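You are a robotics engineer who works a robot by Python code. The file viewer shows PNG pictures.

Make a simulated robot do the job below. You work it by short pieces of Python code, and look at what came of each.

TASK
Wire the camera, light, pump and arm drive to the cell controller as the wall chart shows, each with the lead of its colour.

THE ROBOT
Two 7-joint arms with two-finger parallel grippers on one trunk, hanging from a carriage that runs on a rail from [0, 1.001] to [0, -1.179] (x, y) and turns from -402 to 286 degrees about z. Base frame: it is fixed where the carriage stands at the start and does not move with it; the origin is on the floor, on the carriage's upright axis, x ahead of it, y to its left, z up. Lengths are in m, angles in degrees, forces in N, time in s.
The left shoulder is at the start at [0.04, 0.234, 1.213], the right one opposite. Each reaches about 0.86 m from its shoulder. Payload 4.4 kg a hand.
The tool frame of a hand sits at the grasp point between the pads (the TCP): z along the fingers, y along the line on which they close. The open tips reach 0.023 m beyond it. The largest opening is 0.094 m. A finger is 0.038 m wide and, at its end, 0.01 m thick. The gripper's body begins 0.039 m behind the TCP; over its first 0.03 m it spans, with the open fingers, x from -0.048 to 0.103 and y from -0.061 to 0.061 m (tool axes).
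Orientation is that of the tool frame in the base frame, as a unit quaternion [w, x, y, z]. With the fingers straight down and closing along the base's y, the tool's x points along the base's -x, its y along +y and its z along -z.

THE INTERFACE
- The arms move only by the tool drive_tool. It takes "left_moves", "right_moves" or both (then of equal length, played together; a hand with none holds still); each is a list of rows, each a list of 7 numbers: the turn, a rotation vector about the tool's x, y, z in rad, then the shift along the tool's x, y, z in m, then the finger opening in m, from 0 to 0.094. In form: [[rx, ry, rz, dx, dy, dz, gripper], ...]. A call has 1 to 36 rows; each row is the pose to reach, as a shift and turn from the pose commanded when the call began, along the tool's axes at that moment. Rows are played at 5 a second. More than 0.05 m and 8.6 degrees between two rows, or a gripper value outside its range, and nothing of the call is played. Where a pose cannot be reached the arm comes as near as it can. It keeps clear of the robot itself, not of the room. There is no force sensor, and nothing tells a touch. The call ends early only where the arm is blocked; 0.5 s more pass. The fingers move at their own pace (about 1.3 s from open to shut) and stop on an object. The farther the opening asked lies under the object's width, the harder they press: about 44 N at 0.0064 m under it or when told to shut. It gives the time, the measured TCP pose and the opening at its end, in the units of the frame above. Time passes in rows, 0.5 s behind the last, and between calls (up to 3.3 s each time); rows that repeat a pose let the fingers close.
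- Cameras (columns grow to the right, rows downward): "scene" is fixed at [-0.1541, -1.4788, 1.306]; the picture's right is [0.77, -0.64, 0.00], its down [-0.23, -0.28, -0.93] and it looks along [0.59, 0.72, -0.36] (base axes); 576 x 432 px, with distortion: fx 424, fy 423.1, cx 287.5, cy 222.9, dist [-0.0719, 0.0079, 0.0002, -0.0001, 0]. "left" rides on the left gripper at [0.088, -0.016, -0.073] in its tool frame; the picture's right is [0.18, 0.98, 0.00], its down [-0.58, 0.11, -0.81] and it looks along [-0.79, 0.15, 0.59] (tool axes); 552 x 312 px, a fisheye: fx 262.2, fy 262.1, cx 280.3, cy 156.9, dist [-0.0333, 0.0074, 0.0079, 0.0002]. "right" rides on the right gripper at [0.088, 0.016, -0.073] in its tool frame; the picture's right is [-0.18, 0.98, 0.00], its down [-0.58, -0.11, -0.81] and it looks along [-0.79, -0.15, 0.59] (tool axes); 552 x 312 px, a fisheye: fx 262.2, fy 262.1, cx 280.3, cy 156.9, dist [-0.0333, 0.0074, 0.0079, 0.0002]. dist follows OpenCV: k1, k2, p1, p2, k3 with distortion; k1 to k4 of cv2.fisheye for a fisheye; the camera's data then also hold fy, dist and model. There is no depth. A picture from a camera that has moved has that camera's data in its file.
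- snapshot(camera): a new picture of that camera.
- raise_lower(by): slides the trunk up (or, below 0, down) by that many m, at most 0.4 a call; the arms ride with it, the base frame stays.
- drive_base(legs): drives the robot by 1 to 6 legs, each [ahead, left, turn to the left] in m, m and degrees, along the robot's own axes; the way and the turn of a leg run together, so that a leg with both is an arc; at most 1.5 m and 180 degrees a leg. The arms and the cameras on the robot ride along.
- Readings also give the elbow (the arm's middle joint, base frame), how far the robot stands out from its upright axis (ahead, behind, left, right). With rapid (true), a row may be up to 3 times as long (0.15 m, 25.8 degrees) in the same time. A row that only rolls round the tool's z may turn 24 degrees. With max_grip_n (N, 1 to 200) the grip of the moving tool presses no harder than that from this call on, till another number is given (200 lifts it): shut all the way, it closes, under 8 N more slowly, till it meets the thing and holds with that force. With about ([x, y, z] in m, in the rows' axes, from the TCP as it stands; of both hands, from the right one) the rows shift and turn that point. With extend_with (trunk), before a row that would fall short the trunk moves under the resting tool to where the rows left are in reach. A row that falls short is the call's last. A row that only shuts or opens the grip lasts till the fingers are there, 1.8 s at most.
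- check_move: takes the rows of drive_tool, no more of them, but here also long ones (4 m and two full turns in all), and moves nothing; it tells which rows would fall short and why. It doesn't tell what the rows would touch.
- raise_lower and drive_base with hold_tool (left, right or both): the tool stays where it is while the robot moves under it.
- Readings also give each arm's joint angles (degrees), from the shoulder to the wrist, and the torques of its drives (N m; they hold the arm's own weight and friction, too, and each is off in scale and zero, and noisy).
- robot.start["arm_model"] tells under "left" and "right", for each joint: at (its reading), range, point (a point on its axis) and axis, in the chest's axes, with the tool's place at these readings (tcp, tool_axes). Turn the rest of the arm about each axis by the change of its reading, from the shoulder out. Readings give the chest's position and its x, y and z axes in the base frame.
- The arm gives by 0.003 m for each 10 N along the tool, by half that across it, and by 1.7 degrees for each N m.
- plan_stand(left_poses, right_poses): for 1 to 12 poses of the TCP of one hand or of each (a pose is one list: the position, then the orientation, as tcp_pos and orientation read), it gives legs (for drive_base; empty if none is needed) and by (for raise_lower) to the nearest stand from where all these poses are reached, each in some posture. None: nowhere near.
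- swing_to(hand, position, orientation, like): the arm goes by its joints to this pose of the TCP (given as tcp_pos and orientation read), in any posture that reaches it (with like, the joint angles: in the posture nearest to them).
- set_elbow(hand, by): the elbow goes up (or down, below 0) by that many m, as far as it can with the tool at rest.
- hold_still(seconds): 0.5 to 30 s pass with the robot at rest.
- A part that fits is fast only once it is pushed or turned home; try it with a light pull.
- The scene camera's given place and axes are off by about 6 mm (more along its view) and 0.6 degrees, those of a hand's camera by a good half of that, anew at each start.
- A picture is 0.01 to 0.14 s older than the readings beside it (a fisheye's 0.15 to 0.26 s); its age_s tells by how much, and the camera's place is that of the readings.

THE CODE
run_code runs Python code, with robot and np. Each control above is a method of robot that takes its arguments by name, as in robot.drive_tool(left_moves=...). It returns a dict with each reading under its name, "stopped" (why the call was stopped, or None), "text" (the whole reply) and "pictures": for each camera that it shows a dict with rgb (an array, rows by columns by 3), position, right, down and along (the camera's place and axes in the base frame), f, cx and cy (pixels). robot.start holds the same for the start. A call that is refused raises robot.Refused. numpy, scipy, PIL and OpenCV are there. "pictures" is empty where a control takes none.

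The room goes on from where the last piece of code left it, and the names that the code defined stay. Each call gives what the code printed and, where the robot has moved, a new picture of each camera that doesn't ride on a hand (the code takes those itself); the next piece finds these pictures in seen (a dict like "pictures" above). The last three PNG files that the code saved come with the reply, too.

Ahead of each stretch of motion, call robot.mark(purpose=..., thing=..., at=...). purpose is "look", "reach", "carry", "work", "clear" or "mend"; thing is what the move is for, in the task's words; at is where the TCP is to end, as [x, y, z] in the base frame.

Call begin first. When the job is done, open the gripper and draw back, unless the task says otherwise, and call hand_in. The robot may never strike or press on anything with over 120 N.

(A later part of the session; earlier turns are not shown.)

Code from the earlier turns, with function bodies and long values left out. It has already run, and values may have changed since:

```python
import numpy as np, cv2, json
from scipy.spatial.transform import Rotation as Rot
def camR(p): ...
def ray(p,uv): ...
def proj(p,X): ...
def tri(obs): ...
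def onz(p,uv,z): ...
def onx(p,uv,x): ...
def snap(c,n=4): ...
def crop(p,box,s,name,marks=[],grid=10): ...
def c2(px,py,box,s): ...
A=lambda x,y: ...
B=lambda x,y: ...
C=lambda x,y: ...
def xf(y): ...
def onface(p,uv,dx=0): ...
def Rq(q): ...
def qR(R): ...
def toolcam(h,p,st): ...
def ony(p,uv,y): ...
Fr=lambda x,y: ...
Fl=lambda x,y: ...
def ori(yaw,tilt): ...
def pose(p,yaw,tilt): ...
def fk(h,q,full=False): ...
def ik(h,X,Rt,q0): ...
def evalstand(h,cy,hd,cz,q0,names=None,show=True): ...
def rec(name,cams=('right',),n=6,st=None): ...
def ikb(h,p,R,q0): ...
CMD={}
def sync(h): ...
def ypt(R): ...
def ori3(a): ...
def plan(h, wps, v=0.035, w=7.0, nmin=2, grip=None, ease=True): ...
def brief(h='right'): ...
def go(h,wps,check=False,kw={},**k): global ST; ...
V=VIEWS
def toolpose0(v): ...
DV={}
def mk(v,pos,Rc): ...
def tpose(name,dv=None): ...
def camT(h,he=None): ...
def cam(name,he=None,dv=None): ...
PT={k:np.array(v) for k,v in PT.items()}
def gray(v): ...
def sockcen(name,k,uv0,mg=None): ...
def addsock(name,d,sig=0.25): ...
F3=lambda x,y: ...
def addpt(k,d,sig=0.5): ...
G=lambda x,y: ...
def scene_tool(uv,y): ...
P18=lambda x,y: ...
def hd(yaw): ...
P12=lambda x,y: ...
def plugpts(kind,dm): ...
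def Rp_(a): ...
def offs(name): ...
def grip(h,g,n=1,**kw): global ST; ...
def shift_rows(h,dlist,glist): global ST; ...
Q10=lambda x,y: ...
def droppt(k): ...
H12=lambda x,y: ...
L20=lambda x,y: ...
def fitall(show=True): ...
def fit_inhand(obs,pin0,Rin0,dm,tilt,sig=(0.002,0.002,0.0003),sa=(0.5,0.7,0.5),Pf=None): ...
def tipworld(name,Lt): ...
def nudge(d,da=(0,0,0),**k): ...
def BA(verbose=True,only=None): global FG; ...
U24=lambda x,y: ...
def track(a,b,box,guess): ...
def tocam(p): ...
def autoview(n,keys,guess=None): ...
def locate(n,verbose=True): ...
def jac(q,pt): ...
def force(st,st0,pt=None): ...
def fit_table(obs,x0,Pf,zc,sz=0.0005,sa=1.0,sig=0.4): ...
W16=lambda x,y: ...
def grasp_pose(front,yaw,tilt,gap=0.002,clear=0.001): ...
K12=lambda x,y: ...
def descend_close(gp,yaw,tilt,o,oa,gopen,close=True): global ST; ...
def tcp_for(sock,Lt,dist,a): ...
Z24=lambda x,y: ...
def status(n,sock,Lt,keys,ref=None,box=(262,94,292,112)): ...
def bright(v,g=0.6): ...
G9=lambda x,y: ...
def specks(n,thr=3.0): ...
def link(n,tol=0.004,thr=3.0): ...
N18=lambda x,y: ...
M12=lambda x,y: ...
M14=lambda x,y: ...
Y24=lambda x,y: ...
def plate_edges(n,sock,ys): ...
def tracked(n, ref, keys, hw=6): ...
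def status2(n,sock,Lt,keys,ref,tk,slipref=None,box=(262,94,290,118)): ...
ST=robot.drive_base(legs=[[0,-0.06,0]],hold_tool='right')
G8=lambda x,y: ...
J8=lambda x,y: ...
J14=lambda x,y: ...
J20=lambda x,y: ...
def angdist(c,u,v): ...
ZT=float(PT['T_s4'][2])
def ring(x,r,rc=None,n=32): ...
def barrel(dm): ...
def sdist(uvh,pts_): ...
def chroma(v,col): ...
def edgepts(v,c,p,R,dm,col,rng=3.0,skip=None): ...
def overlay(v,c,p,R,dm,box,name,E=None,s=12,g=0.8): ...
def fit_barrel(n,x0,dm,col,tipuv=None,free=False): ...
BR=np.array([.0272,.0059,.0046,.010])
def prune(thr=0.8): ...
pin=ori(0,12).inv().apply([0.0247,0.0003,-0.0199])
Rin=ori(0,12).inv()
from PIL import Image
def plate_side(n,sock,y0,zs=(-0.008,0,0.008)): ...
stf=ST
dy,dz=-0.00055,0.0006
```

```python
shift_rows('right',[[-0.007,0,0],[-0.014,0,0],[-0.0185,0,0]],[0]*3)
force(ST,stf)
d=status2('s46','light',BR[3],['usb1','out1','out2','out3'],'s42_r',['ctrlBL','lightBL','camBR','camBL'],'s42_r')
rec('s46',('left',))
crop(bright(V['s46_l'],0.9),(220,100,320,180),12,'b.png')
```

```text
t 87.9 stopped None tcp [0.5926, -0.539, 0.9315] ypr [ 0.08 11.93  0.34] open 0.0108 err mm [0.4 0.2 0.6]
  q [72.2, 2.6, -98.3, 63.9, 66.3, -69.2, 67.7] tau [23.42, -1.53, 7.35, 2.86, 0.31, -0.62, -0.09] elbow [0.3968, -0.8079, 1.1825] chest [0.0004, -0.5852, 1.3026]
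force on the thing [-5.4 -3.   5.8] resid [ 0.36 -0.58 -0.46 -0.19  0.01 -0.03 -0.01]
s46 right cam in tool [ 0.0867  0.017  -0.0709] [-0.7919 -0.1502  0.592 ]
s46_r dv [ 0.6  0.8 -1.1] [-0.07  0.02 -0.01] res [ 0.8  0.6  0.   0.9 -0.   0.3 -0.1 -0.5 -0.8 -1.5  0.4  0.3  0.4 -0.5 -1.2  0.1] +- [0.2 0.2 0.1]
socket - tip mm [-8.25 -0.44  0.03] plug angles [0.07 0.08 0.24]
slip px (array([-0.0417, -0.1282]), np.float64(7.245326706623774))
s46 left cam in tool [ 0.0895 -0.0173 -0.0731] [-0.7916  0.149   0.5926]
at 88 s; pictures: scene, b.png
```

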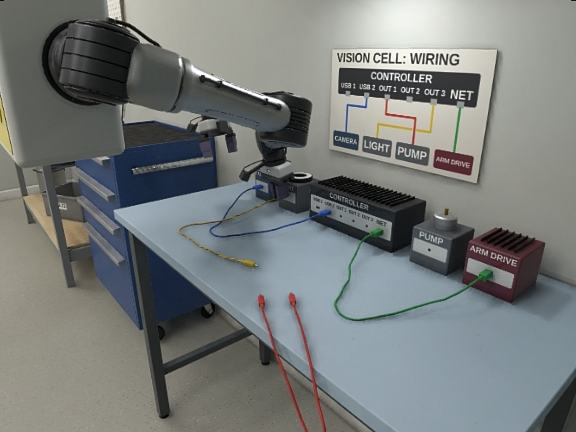

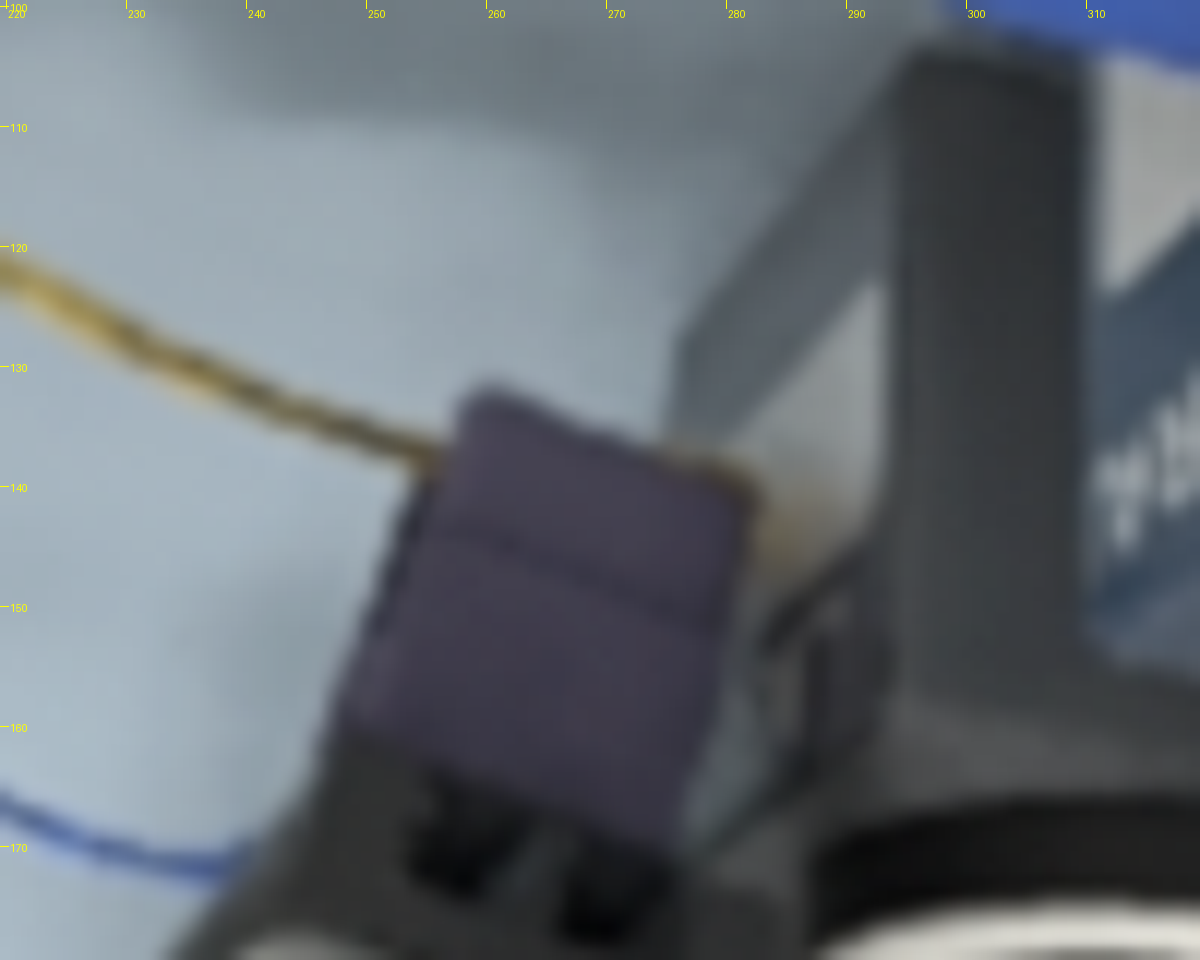

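```python
robot.mark(purpose='clear',thing='yellow lead plug in the light',at=[0.593,-0.539,0.931])
grip('right',0.030)
rec('s47',('right','left','scene'))
n='s47_r';DV[n]=DV['s46_r'].copy();autoview(n,['usb1','out1','out2','out3']);tracked(n,'s42_r',['ctrlBL','lightBL','camBR','camBL']);locate(n)
overlay(V[n],cam(n),PT['light'],Rot.identity(),BR,(230,65,330,165),'a.png',s=10)
crop(bright(V[n],0.7),(230,65,330,165),10,'b.png')
crop(V['s47_s'],(220,235,320,325),12,'c.png')
```

```text
t 88.9 stopped None tcp [0.5916, -0.5397, 0.931] ypr [ 0.   11.59  0.  ] open 0.0298 err mm [-0.6 -0.5  0.1]
  q [72.3, 2.6, -98.3, 64.1, 66.5, -69.8, 67.7] tau [22.69, -1.77, 6.97, 1.65, 0.0, -0.02, -0.07] elbow [0.3951, -0.8079, 1.1814] chest [-0.0001, -0.5856, 1.3028]
s47 right cam in tool [ 0.087   0.0182 -0.0727] [-0.7913 -0.1496  0.5928]
s47 left cam in tool [ 0.088  -0.0138 -0.0727] [-0.7927  0.1501  0.5908]
s47_r dv [ 0.4  0.  -0.2] [-0.01  0.02  0.09] res [-0.1  0.6  0.2  0.8  0.6 -0.1  0.5 -0.5 -0.2 -0.4 -0.5 -0.6  0.3 -0.4  0.1  0.4] +- [0.2 0.2 0.1]
at 89 s; pictures: scene, a.png, b.png, c.png
```

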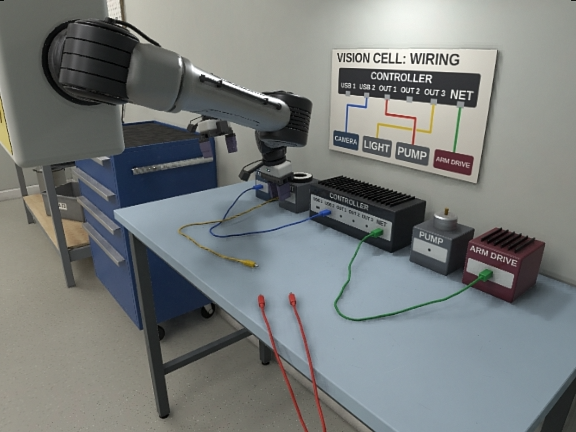

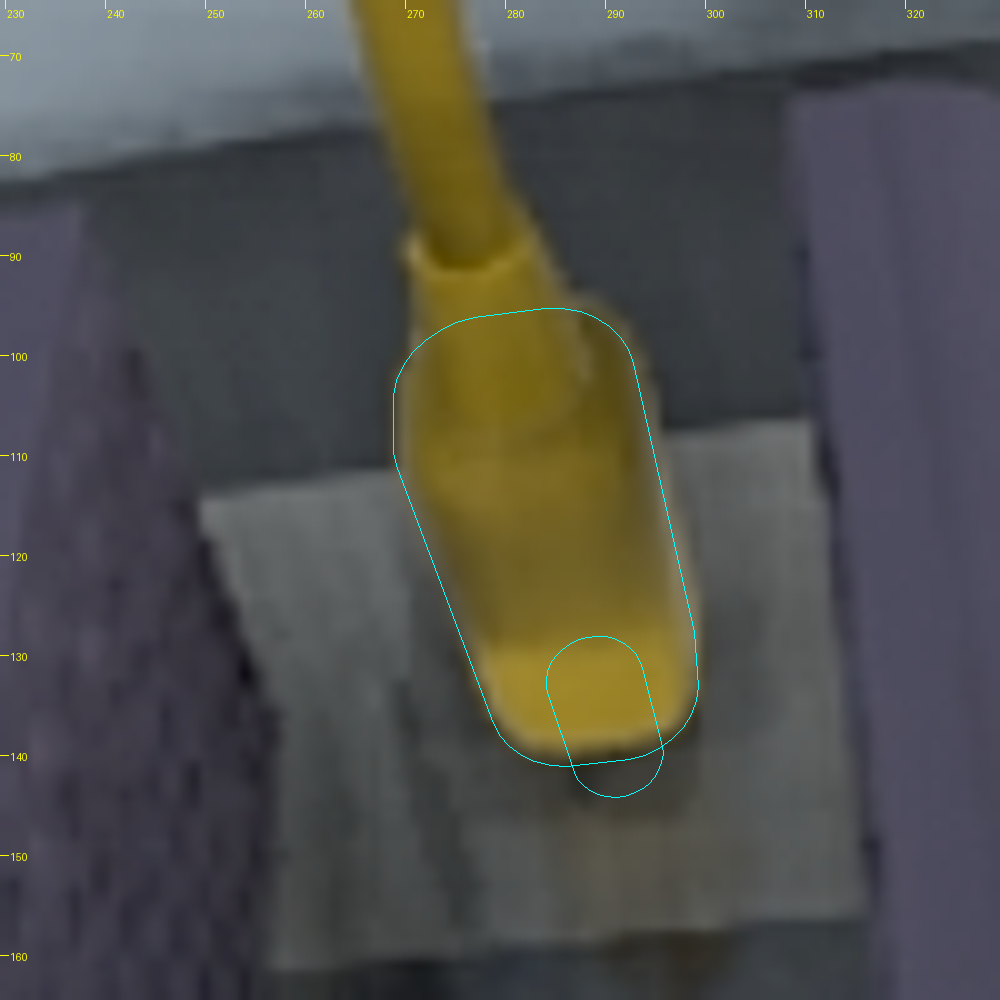

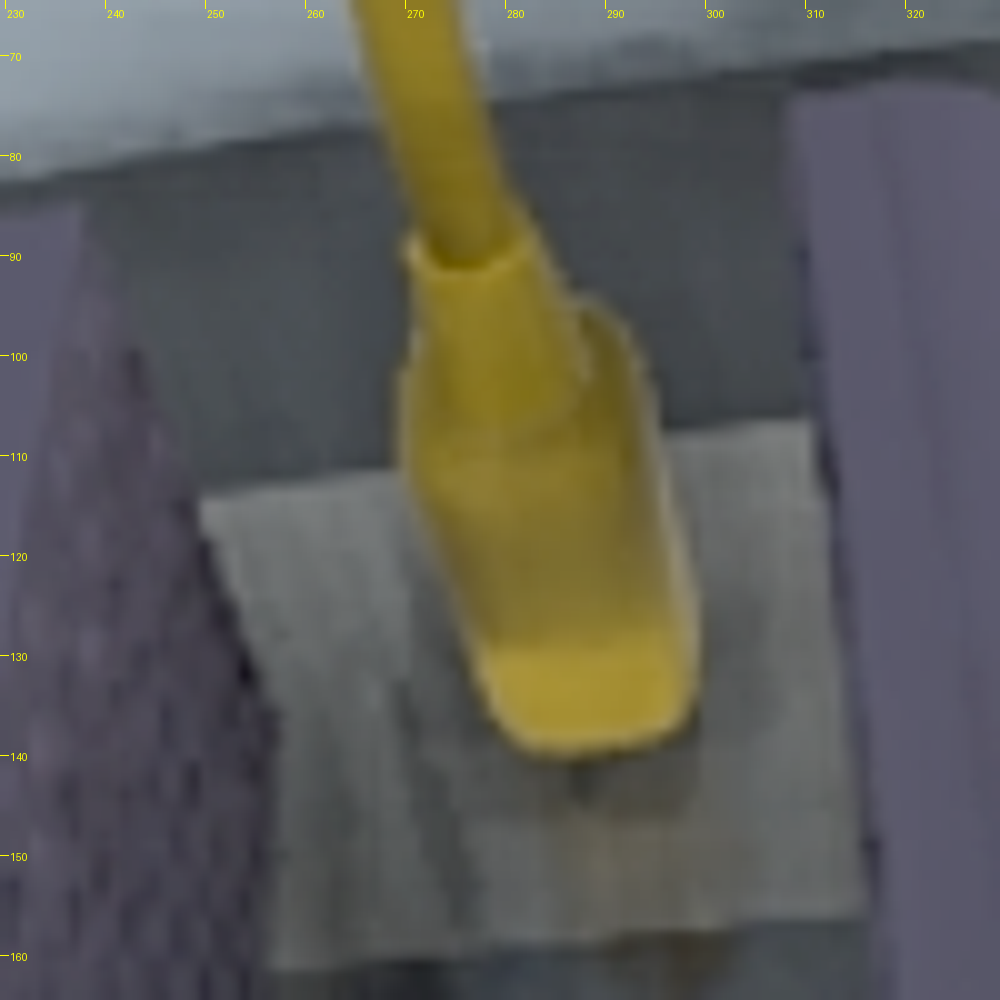

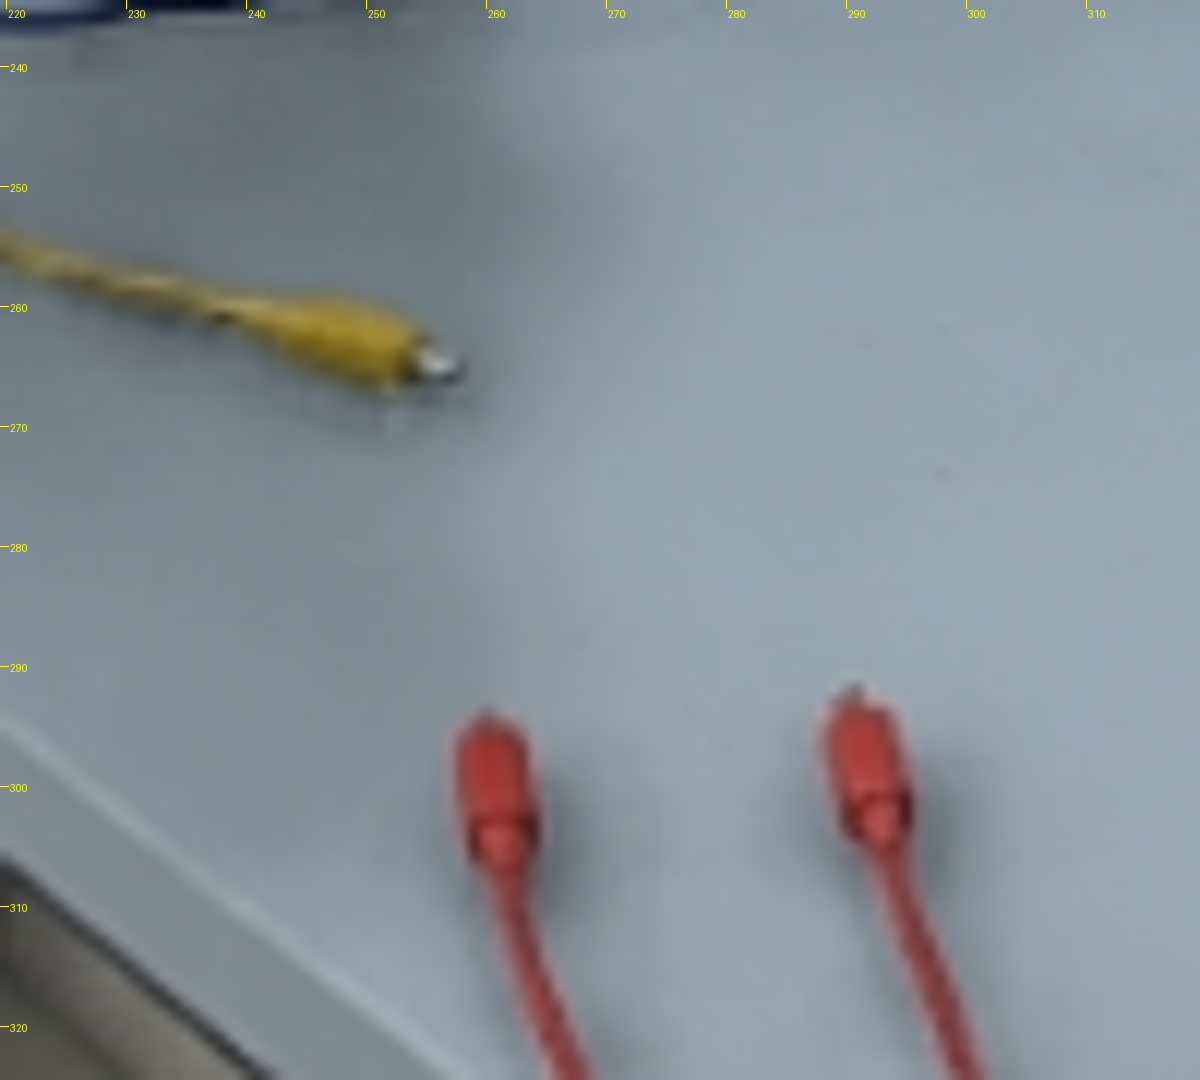

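```python
cs=cam('s0_s');b=(220,235)
f1=onz(cs,c2(412,354,b,12),ZT+0.006);t1=onz(cs,c2(460,368,b,12),ZT+0.006);r1_=onz(cs,c2(290,326,b,12),ZT+0.006);k1=onz(cs,c2(230,311,b,12),ZT+0.006)
print(f1,t1,r1_,k1,np.degrees(np.arctan2(*(t1-k1)[[1,0]])),np.degrees(np.arctan2(*(f1-r1_)[[1,0]])))
overlay(V['s47_s'],cs,np.array([f1[0],f1[1],ZT+.006]),Rp_([-60,0,0]),BR,(230,250,270,280),'a.png',s=24)
yaw=-60
gp=grasp_pose(f1,yaw,12,gap=0.0018,clear=0.0008);pre=gp-hd(yaw)*0.016+[0,0,0.028]
p0=CMD['right'][0]
wps=[(p0+[-0.014,0,0.03],(0,12)),(np.array([0.47,-0.62,0.972]),(-25,12)),(pre+[0,0,0.0],(yaw,12))]
print(pre)
go('right',wps,v=0.03,w=6.5,grip=0.036,check=True)
Image.fromarray(V['s47_r']['rgb']).resize((1656,936),Image.BICUBIC).save('b.png')
```

```text
[ 0.325  -0.7831  0.8672] [ 0.3287 -0.7934  0.8672] [ 0.3136 -0.7589  0.8672] [ 0.3081 -0.7464  0.8672] -66.4011421008729 -64.70755022647229
[ 0.3047 -0.7479  0.9153]
16 rows; every row is in reach
at 89 s; pictures: scene, a.png, b.png
```

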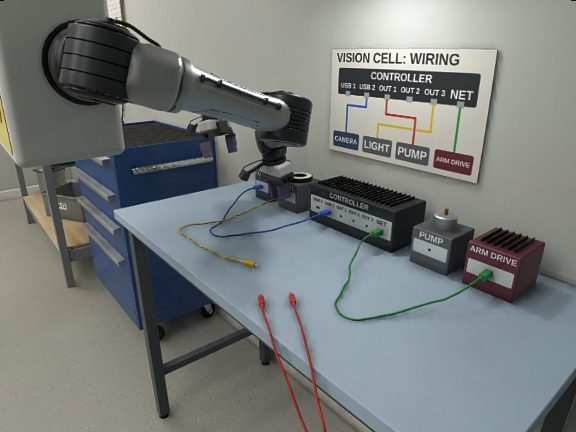

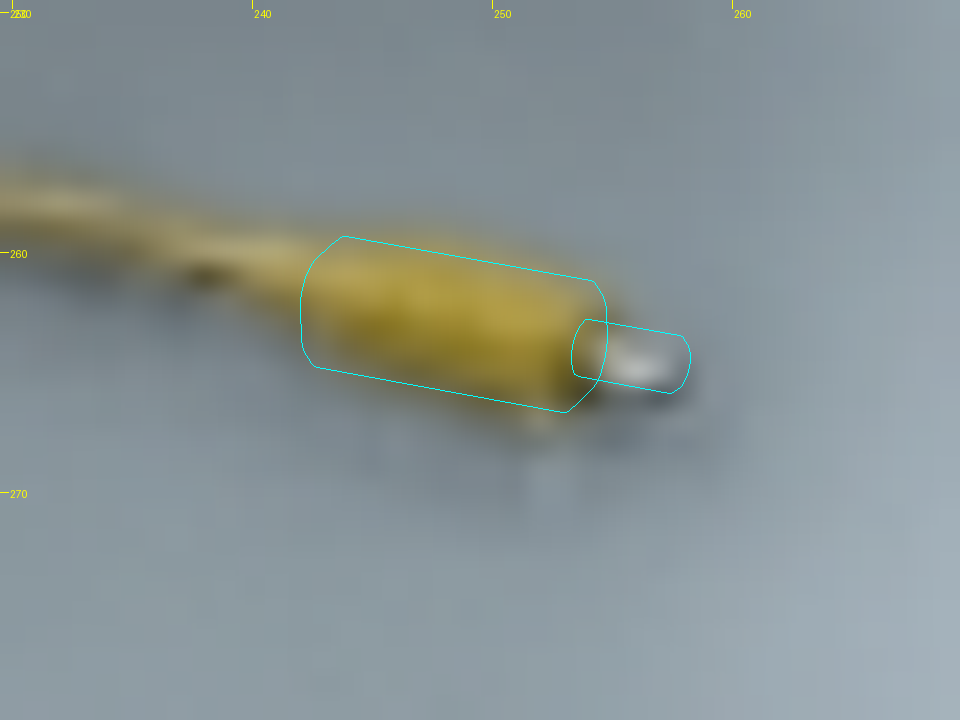

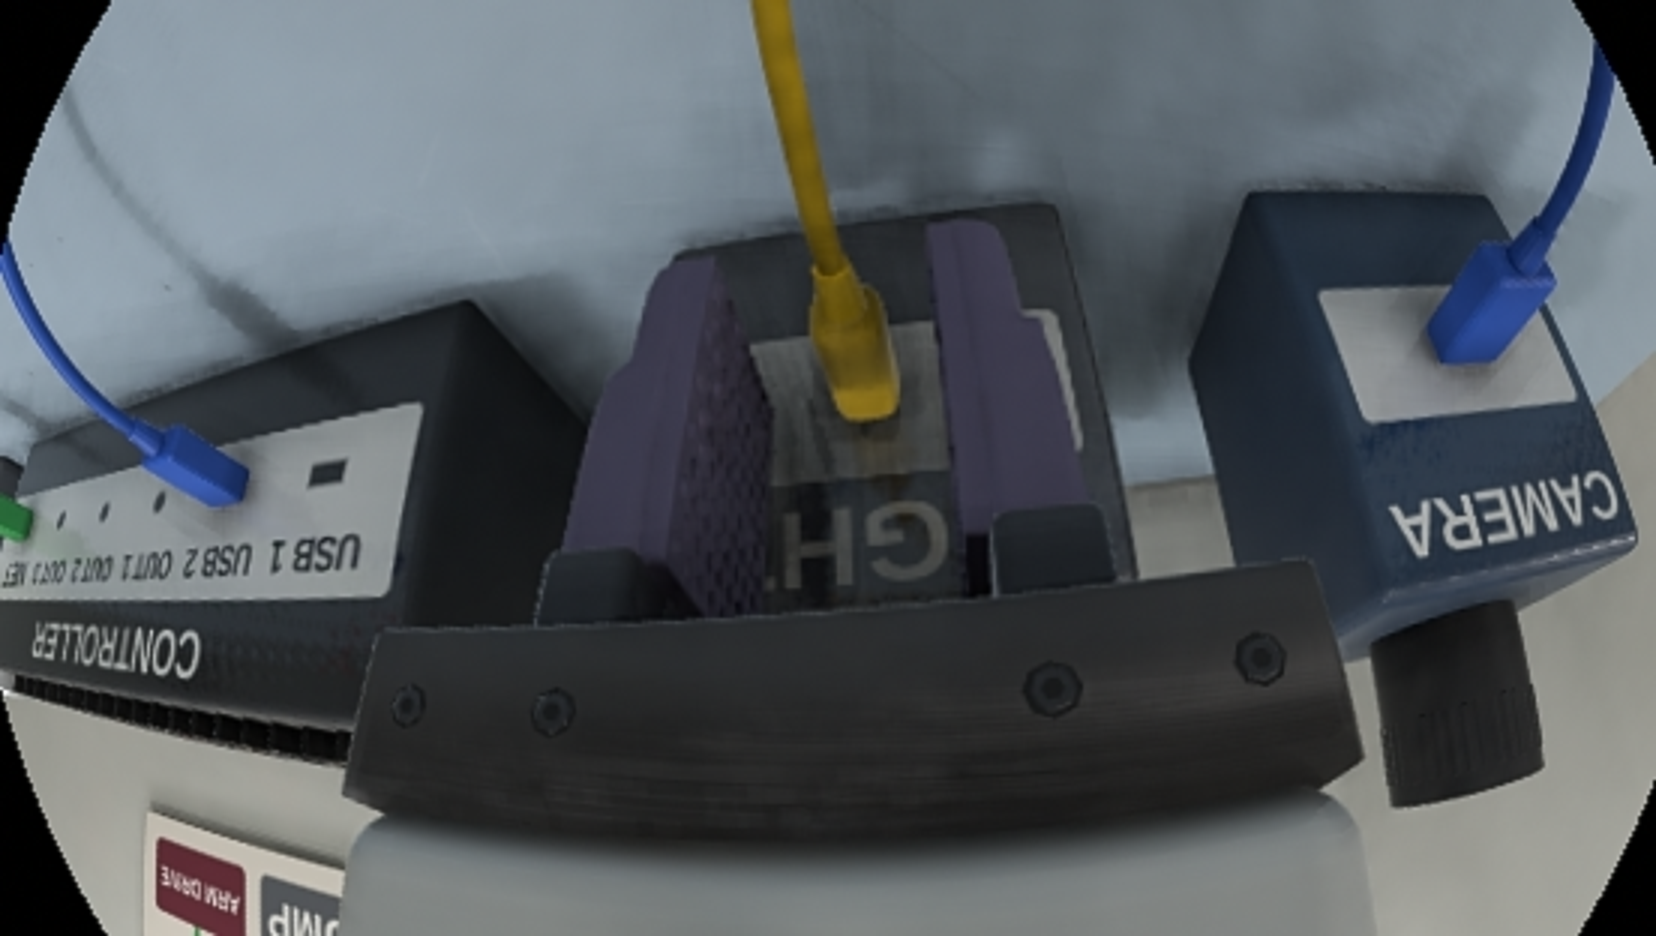

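```python
yaw=-63
gp=grasp_pose(f1,yaw,12,gap=0.0018,clear=0.0008);pre=gp-hd(yaw)*0.016+[0,0,0.028]
robot.mark(purpose='reach',thing='yellow lead, free plug',at=[float(x) for x in gp])
wps=[(p0+[-0.014,0,0.03],(0,12)),(np.array([0.47,-0.62,0.972]),(-26,12)),(pre,(yaw,12))]
go('right',wps,v=0.03,w=6.5,grip=0.036)
rec('s48',('right','left'))
Image.fromarray(V['s48_r']['rgb']).resize((1656,936),Image.BICUBIC).save('a.png')
crop(bright(V['s48_l'],0.9),(230,105,310,165),16,'b.png')
```

```text
t 92.6 stopped None tcp [0.3033, -0.7471, 0.9155] ypr [-63.02  11.66  -0.13] open 0.0356 err mm [-3.2 -0.2  0.2]
  q [59.0, 40.1, -102.8, 130.3, 46.2, -93.0, 158.7] tau [13.81, 2.64, 5.6, 5.03, 0.18, -0.28, -0.15] elbow [0.2948, -1.0374, 1.1403] chest [-0.0011, -0.586, 1.3027]
s48 right cam in tool [ 0.0869  0.0164 -0.0715] [-0.7926 -0.1469  0.5919]
s48 left cam in tool [ 0.088  -0.0139 -0.0726] [-0.7927  0.1502  0.5908]
at 93 s; pictures: scene, a.png, b.png
```

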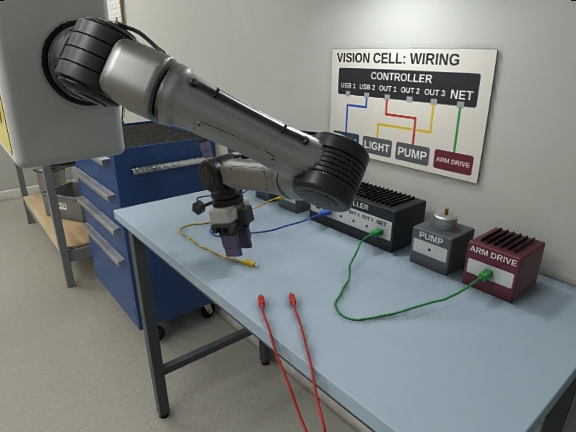

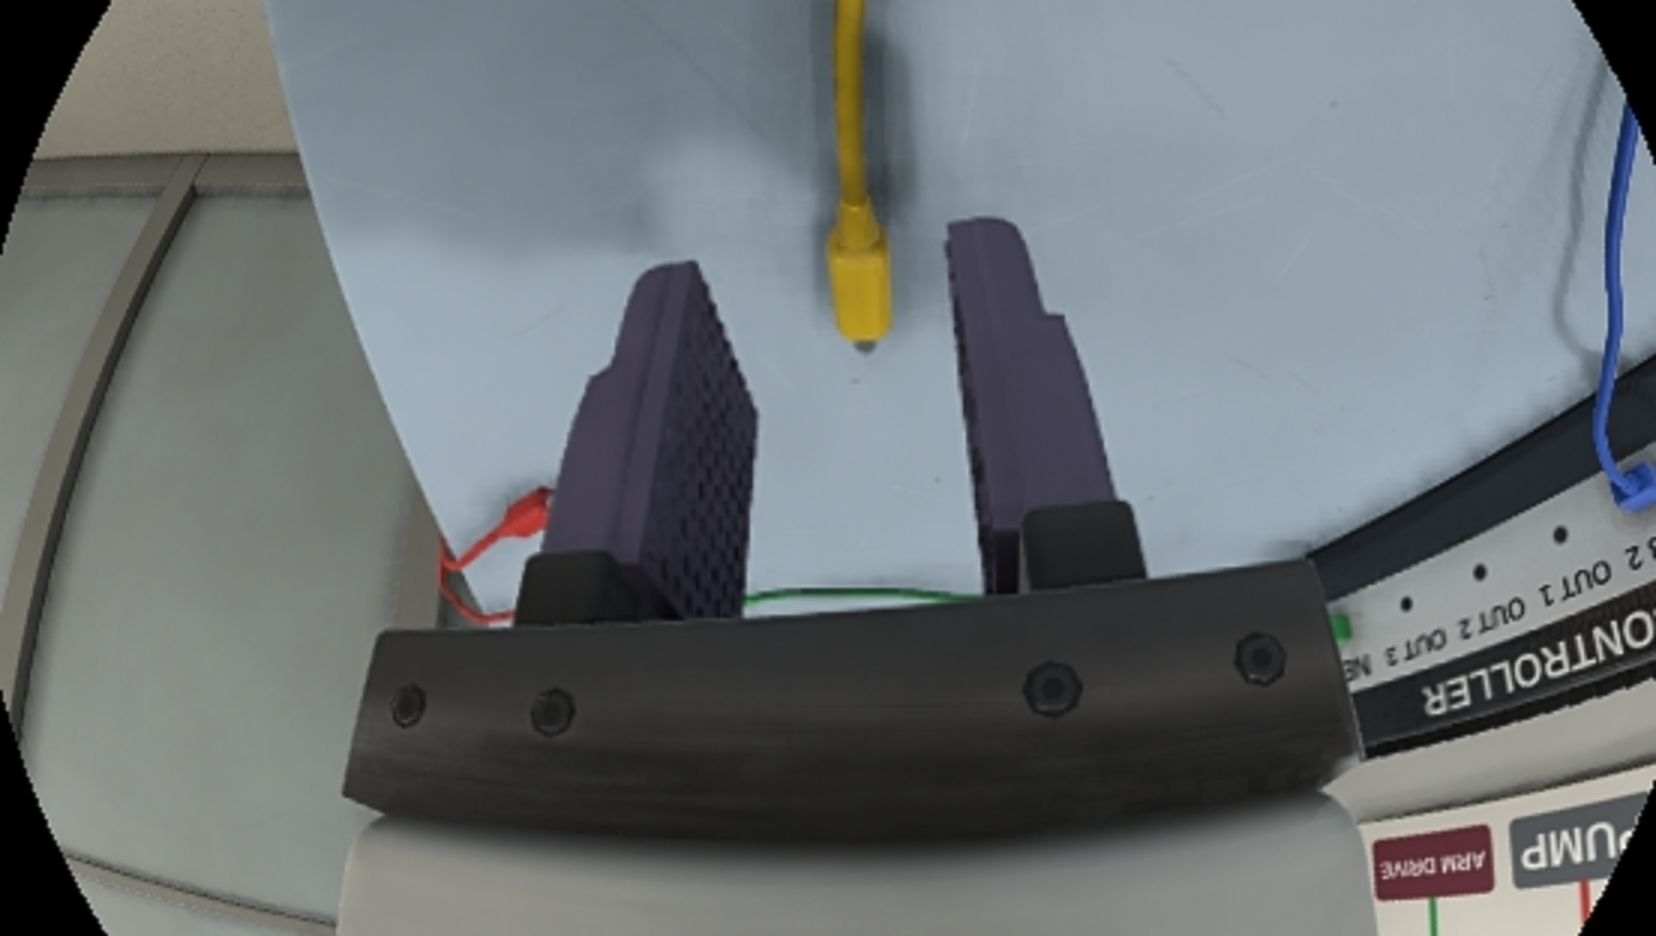

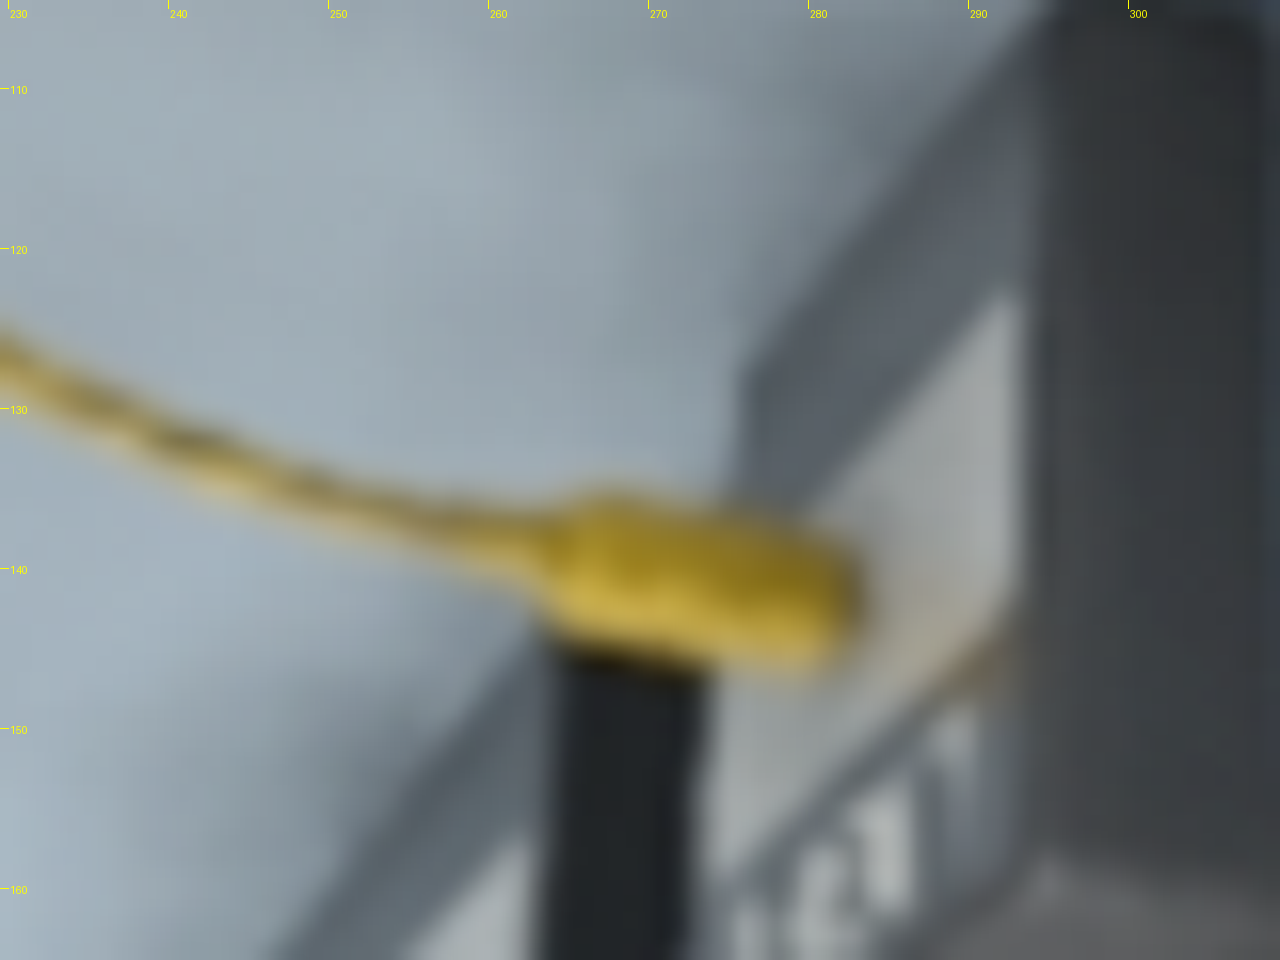

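```python
n='s48_r'
addsock(n,{'out1':F3(1560,535),'out2':F3(1480,572),'out3':F3(1406,604)})
link(n);locate(n)
x,E=fit_barrel(n,[f1[0],f1[1],ZT+.006,-66,0,0],BR,'y')
overlay(V[n],cam(n),x[:3],Rp_(x[3:6]),BR,(255,55,320,130),'a.png',E=E,s=14)
o,oa=offs(n);print(o,oa)
```

```text
s48_r 6 specks 5 linked
s48_r dv [1.3 0.7 0. ] [-0.02 -0.05  0.09] res [ 0.3  0.7  0.7  0.2  1.  -0.2 -1.7 -0.1  0.1 -0.   0.8 -0.3] +- [0.3 0.3 0.3]
pose [  0.3228  -0.7826   0.8671 -69.0106  -0.0071  -0.1083] dims [0.0272 0.0059 0.0046 0.01  ] rms px 0.26139665301388093 57
[0.0014 0.0001 0.0004] [-0.1259  0.2943  0.1401]
at 93 s; pictures: a.png
```

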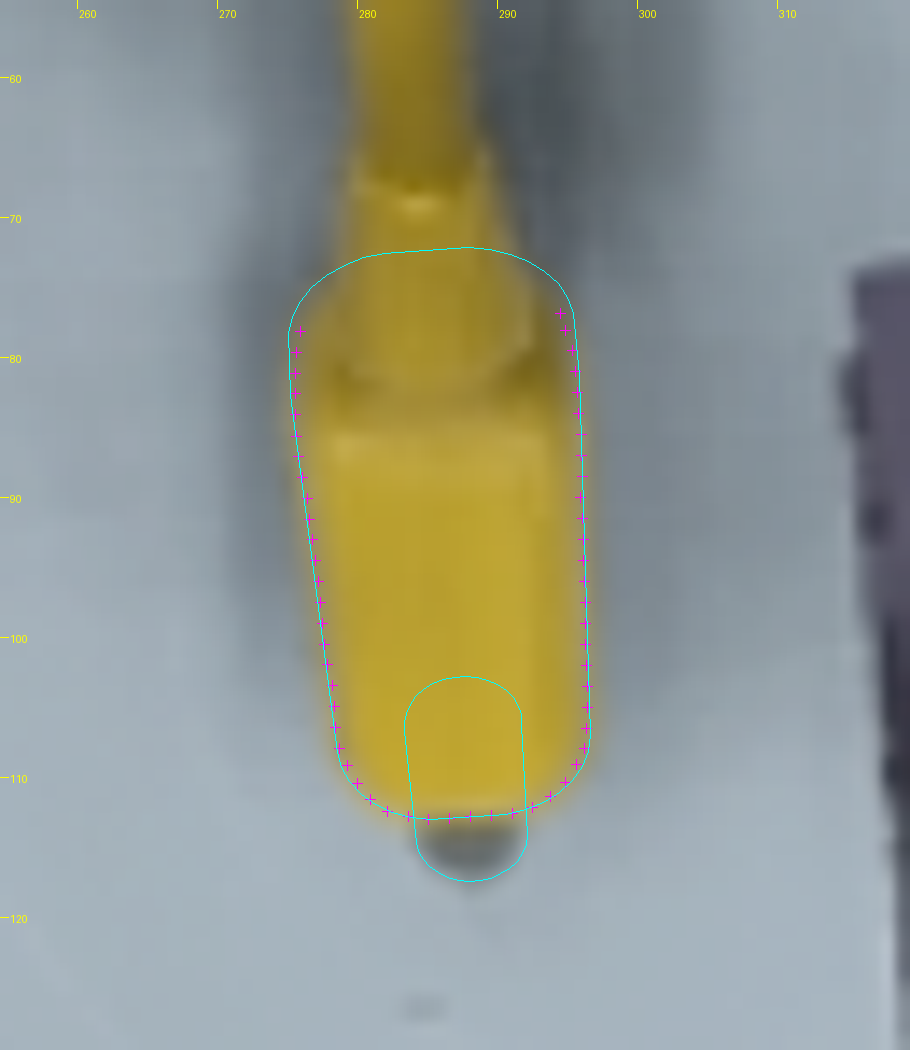

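```python
print([j['range'] for j in robot.start['arm_model']['right']['joints']] if 'joints' in robot.start['arm_model']['right'] else robot.start['arm_model']['right'].keys())
front=x[:3].copy();yaw=x[3]
gp=grasp_pose(front,yaw,12,gap=0.0018,clear=0.0008)
a=np.array([yaw,12,0])
rows,end=plan('right',[(gp+o+[0,0,0.009]-hd(yaw)*0.003,a),(gp+o,a)],grip=0.026,v=0.011)
txt=robot.check_move(right_moves=rows)['text'];print(txt)
if 'every row is in reach' in txt:
    descend_close(gp,yaw,12,o*0.9+[0,0,0.0002],oa,0.026)
    rec('s49',('right',));n='s49_r'
    Image.fromarray(V[n]['rgb']).resize((1656,936),Image.BICUBIC).save('a.png')
```

```text
dict_keys(['at', 'range', 'point', 'axis', 'slides', 'tcp', 'tool_axes'])
every row is in reach
t 94.6 stopped None tcp [0.3134, -0.7605, 0.8886] ypr [-68.94  12.04  -0.09] open 0.0107 err mm [-1.9 -0.9  0.7]
  q [56.2, 41.2, -102.1, 125.7, 44.5, -90.5, 160.6] tau [12.96, 2.84, 5.42, 5.25, 0.1, -0.17, -0.11] elbow [0.2873, -1.0453, 1.129] chest [-0.001, -0.5861, 1.3027]
s49 right cam in tool [ 0.0887  0.0174 -0.0721] [-0.7929 -0.1485  0.5909]
at 95 s; pictures: scene, a.png
```

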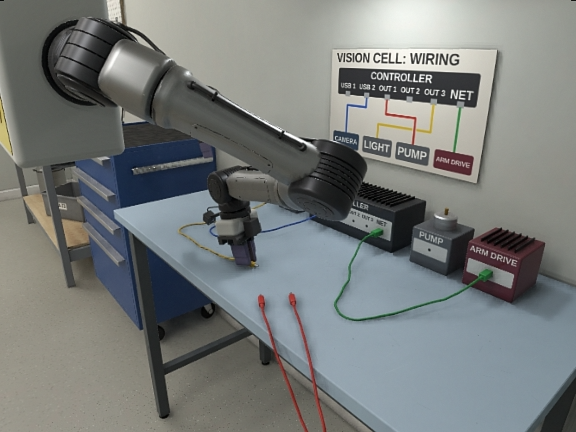

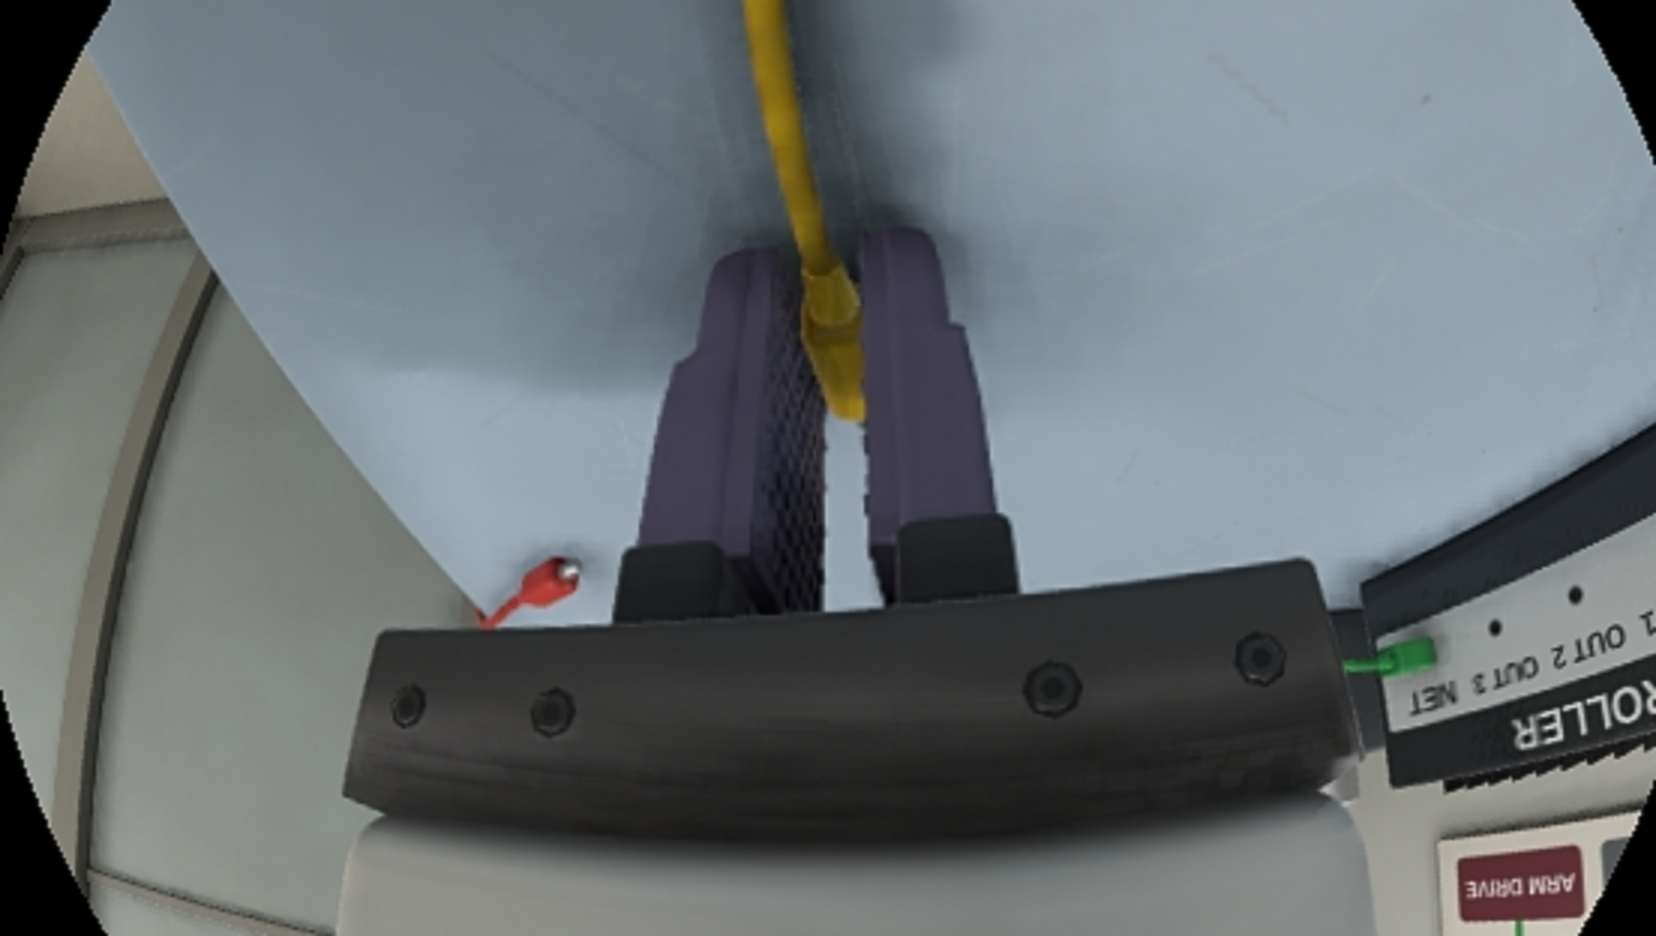

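```python
n='s49_r'
addsock(n,{'out2':F3(1575,595),'out3':F3(1495,628)})
link(n);locate(n)
t,R=tpose(n);print('ypt',ypt(R))
pin_y2=pin.copy()
pw=R.inv().apply(front-t);print('table based',ori(0,12).apply(pw)*1000,'prev',ori(0,12).apply(pin_y2)*1000)
print('tilt',ypt(R)[1])
print(track('s42_r',n,(268,98,287,116),(0,0)),track('s42_r',n,(277,130,288,143),(0,0)))
im1=crop(bright(V['s42_r'],0.6),(255,75,300,150),12,None);im2=crop(bright(V[n],0.6),(255,75,300,150),12,None)
im=Image.new('RGB',(im1.width*2,im1.height));im.paste(im1,(0,0));im.paste(im2,(im1.width,0));im.save('b.png')
overlay(V[n],camT('right'),pin_y2,Rin,BR,(230,65,330,160),'a.png',g=0.6)
```

```text
s49_r 4 specks 4 linked
s49_r dv [ 0.2 -0.2 -0.5] [ 0.02  0.04 -0.03] res [-0.9 -0.3 -0.5 -0.5  1.3  0.5] +- [0.6 0.4 0.4]
ypt [-68.9781  12.0534  -0.1247]
table based [ 23.9619   0.1295 -20.6276] prev [ 24.7   0.3 -19.9]
tilt 12.0533852307109
(array([0.0721, 0.058 ]), np.float64(8.17981745479443)) (array([-1.1539, -0.4476]), np.float64(14.103338693525327))
at 95 s; pictures: b.png, a.png
```

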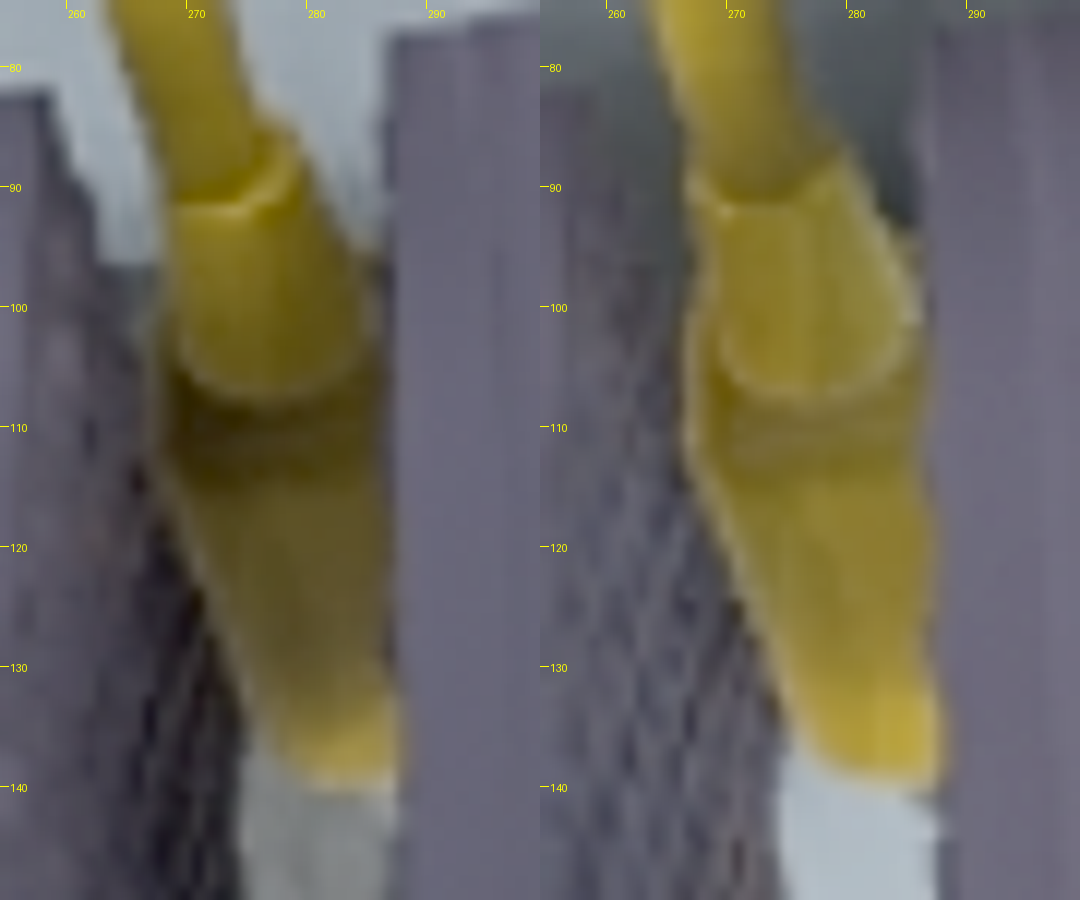

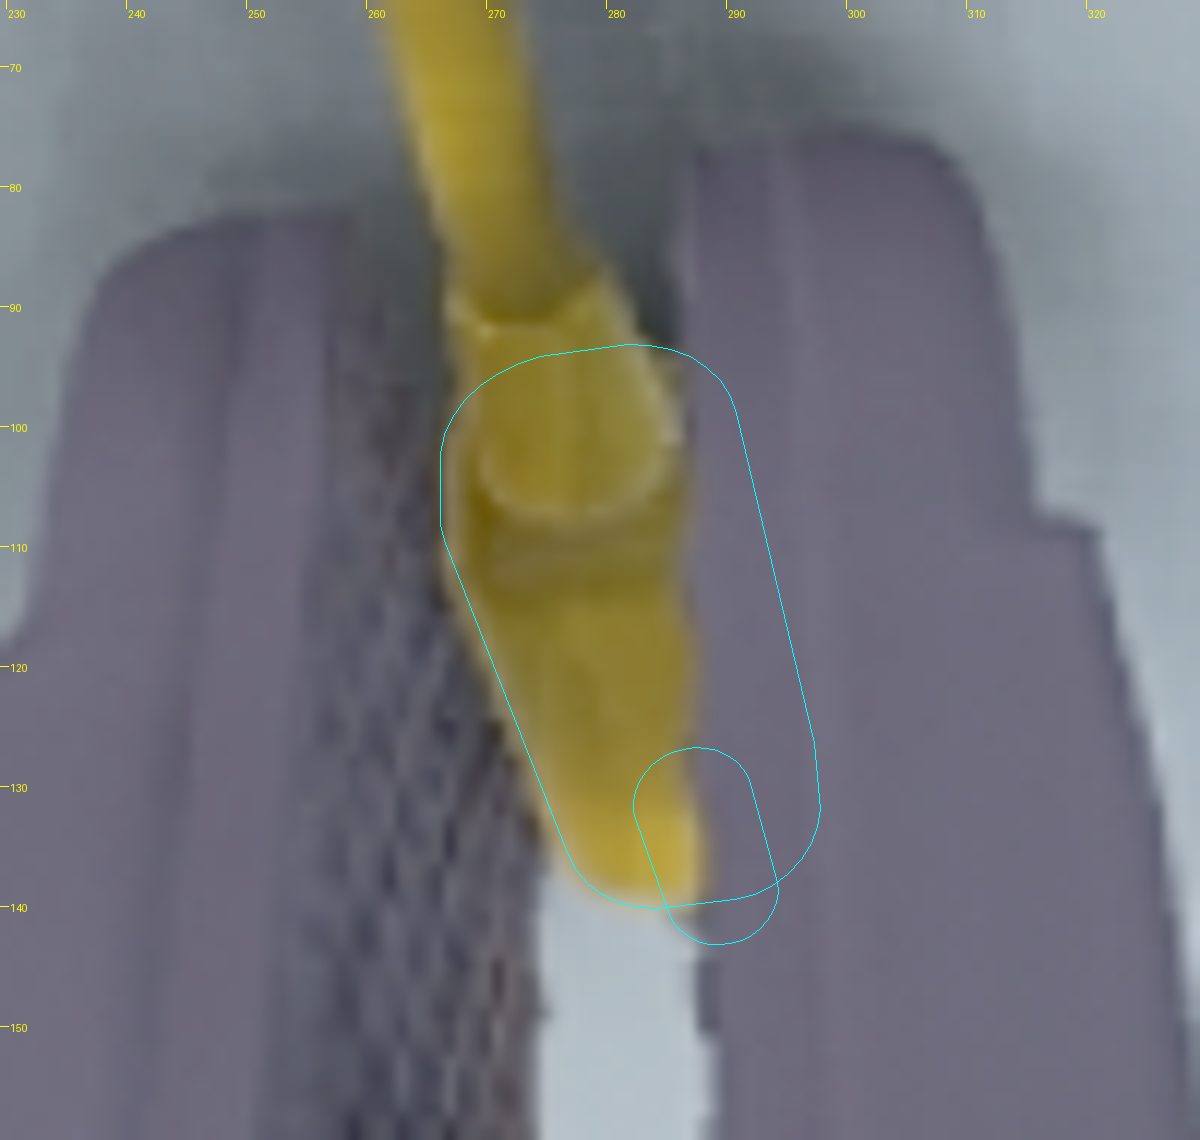

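```python
pin=ori(0,12).inv().apply([0.0247,0.0,-0.0200]);Rin=ori(0,12).inv()
tg=tcp_for(PT['out3'],BR[3],0.014,(0,12))+[0.001,0,0.0008];print(tg)
robot.mark(purpose='carry',thing='yellow lead plug to OUT 3',at=[float(v) for v in tg])
p0=CMD['right'][0]
wps=[(p0+[0.003,-0.004,0.026],(yaw,12)),(np.array([0.42,-0.83,0.933]),(-28,12)),(tg+[-0.05,0,0.001],(0,12)),(tg,(0,12))]
rows,end=plan('right',wps,v=0.028,w=6.0);txt=robot.check_move(right_moves=rows)['text'];print(len(rows),txt)
if 'every row is in reach' in txt:
    go('right',wps,v=0.028,w=6.0);stf=ST
    rec('s50',('right',));n='s50_r'
    Image.fromarray(V[n]['rgb']).resize((1656,936),Image.BICUBIC).save('a.png')
    print(track('s49_r',n,(268,98,287,116),(0,0)))
    overlay(V[n],camT('right'),pin,Rin,BR,(230,65,330,160),'b.png',g=0.6)
```

```text
[ 0.5729 -0.8556  0.9303]
18 every row is in reach
t 98.5 stopped None tcp [0.571, -0.8569, 0.9287] ypr [-0.1  11.82 -0.1 ] open 0.0107 err mm [-1.9 -1.3 -1.6]
  q [76.4, 43.5, -104.9, 88.9, 69.2, -58.4, 53.9] tau [20.03, 2.06, 7.97, 1.74, -0.1, 0.12, -0.08] elbow [0.3207, -1.0566, 1.2268] chest [-0.0, -0.5862, 1.3027]
s50 right cam in tool [ 0.0864  0.0177 -0.0731] [-0.7919 -0.1499  0.592 ]
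(array([-0.0379, -0.3343]), np.float64(10.691578890876018))
at 99 s; pictures: scene, a.png, b.png
```

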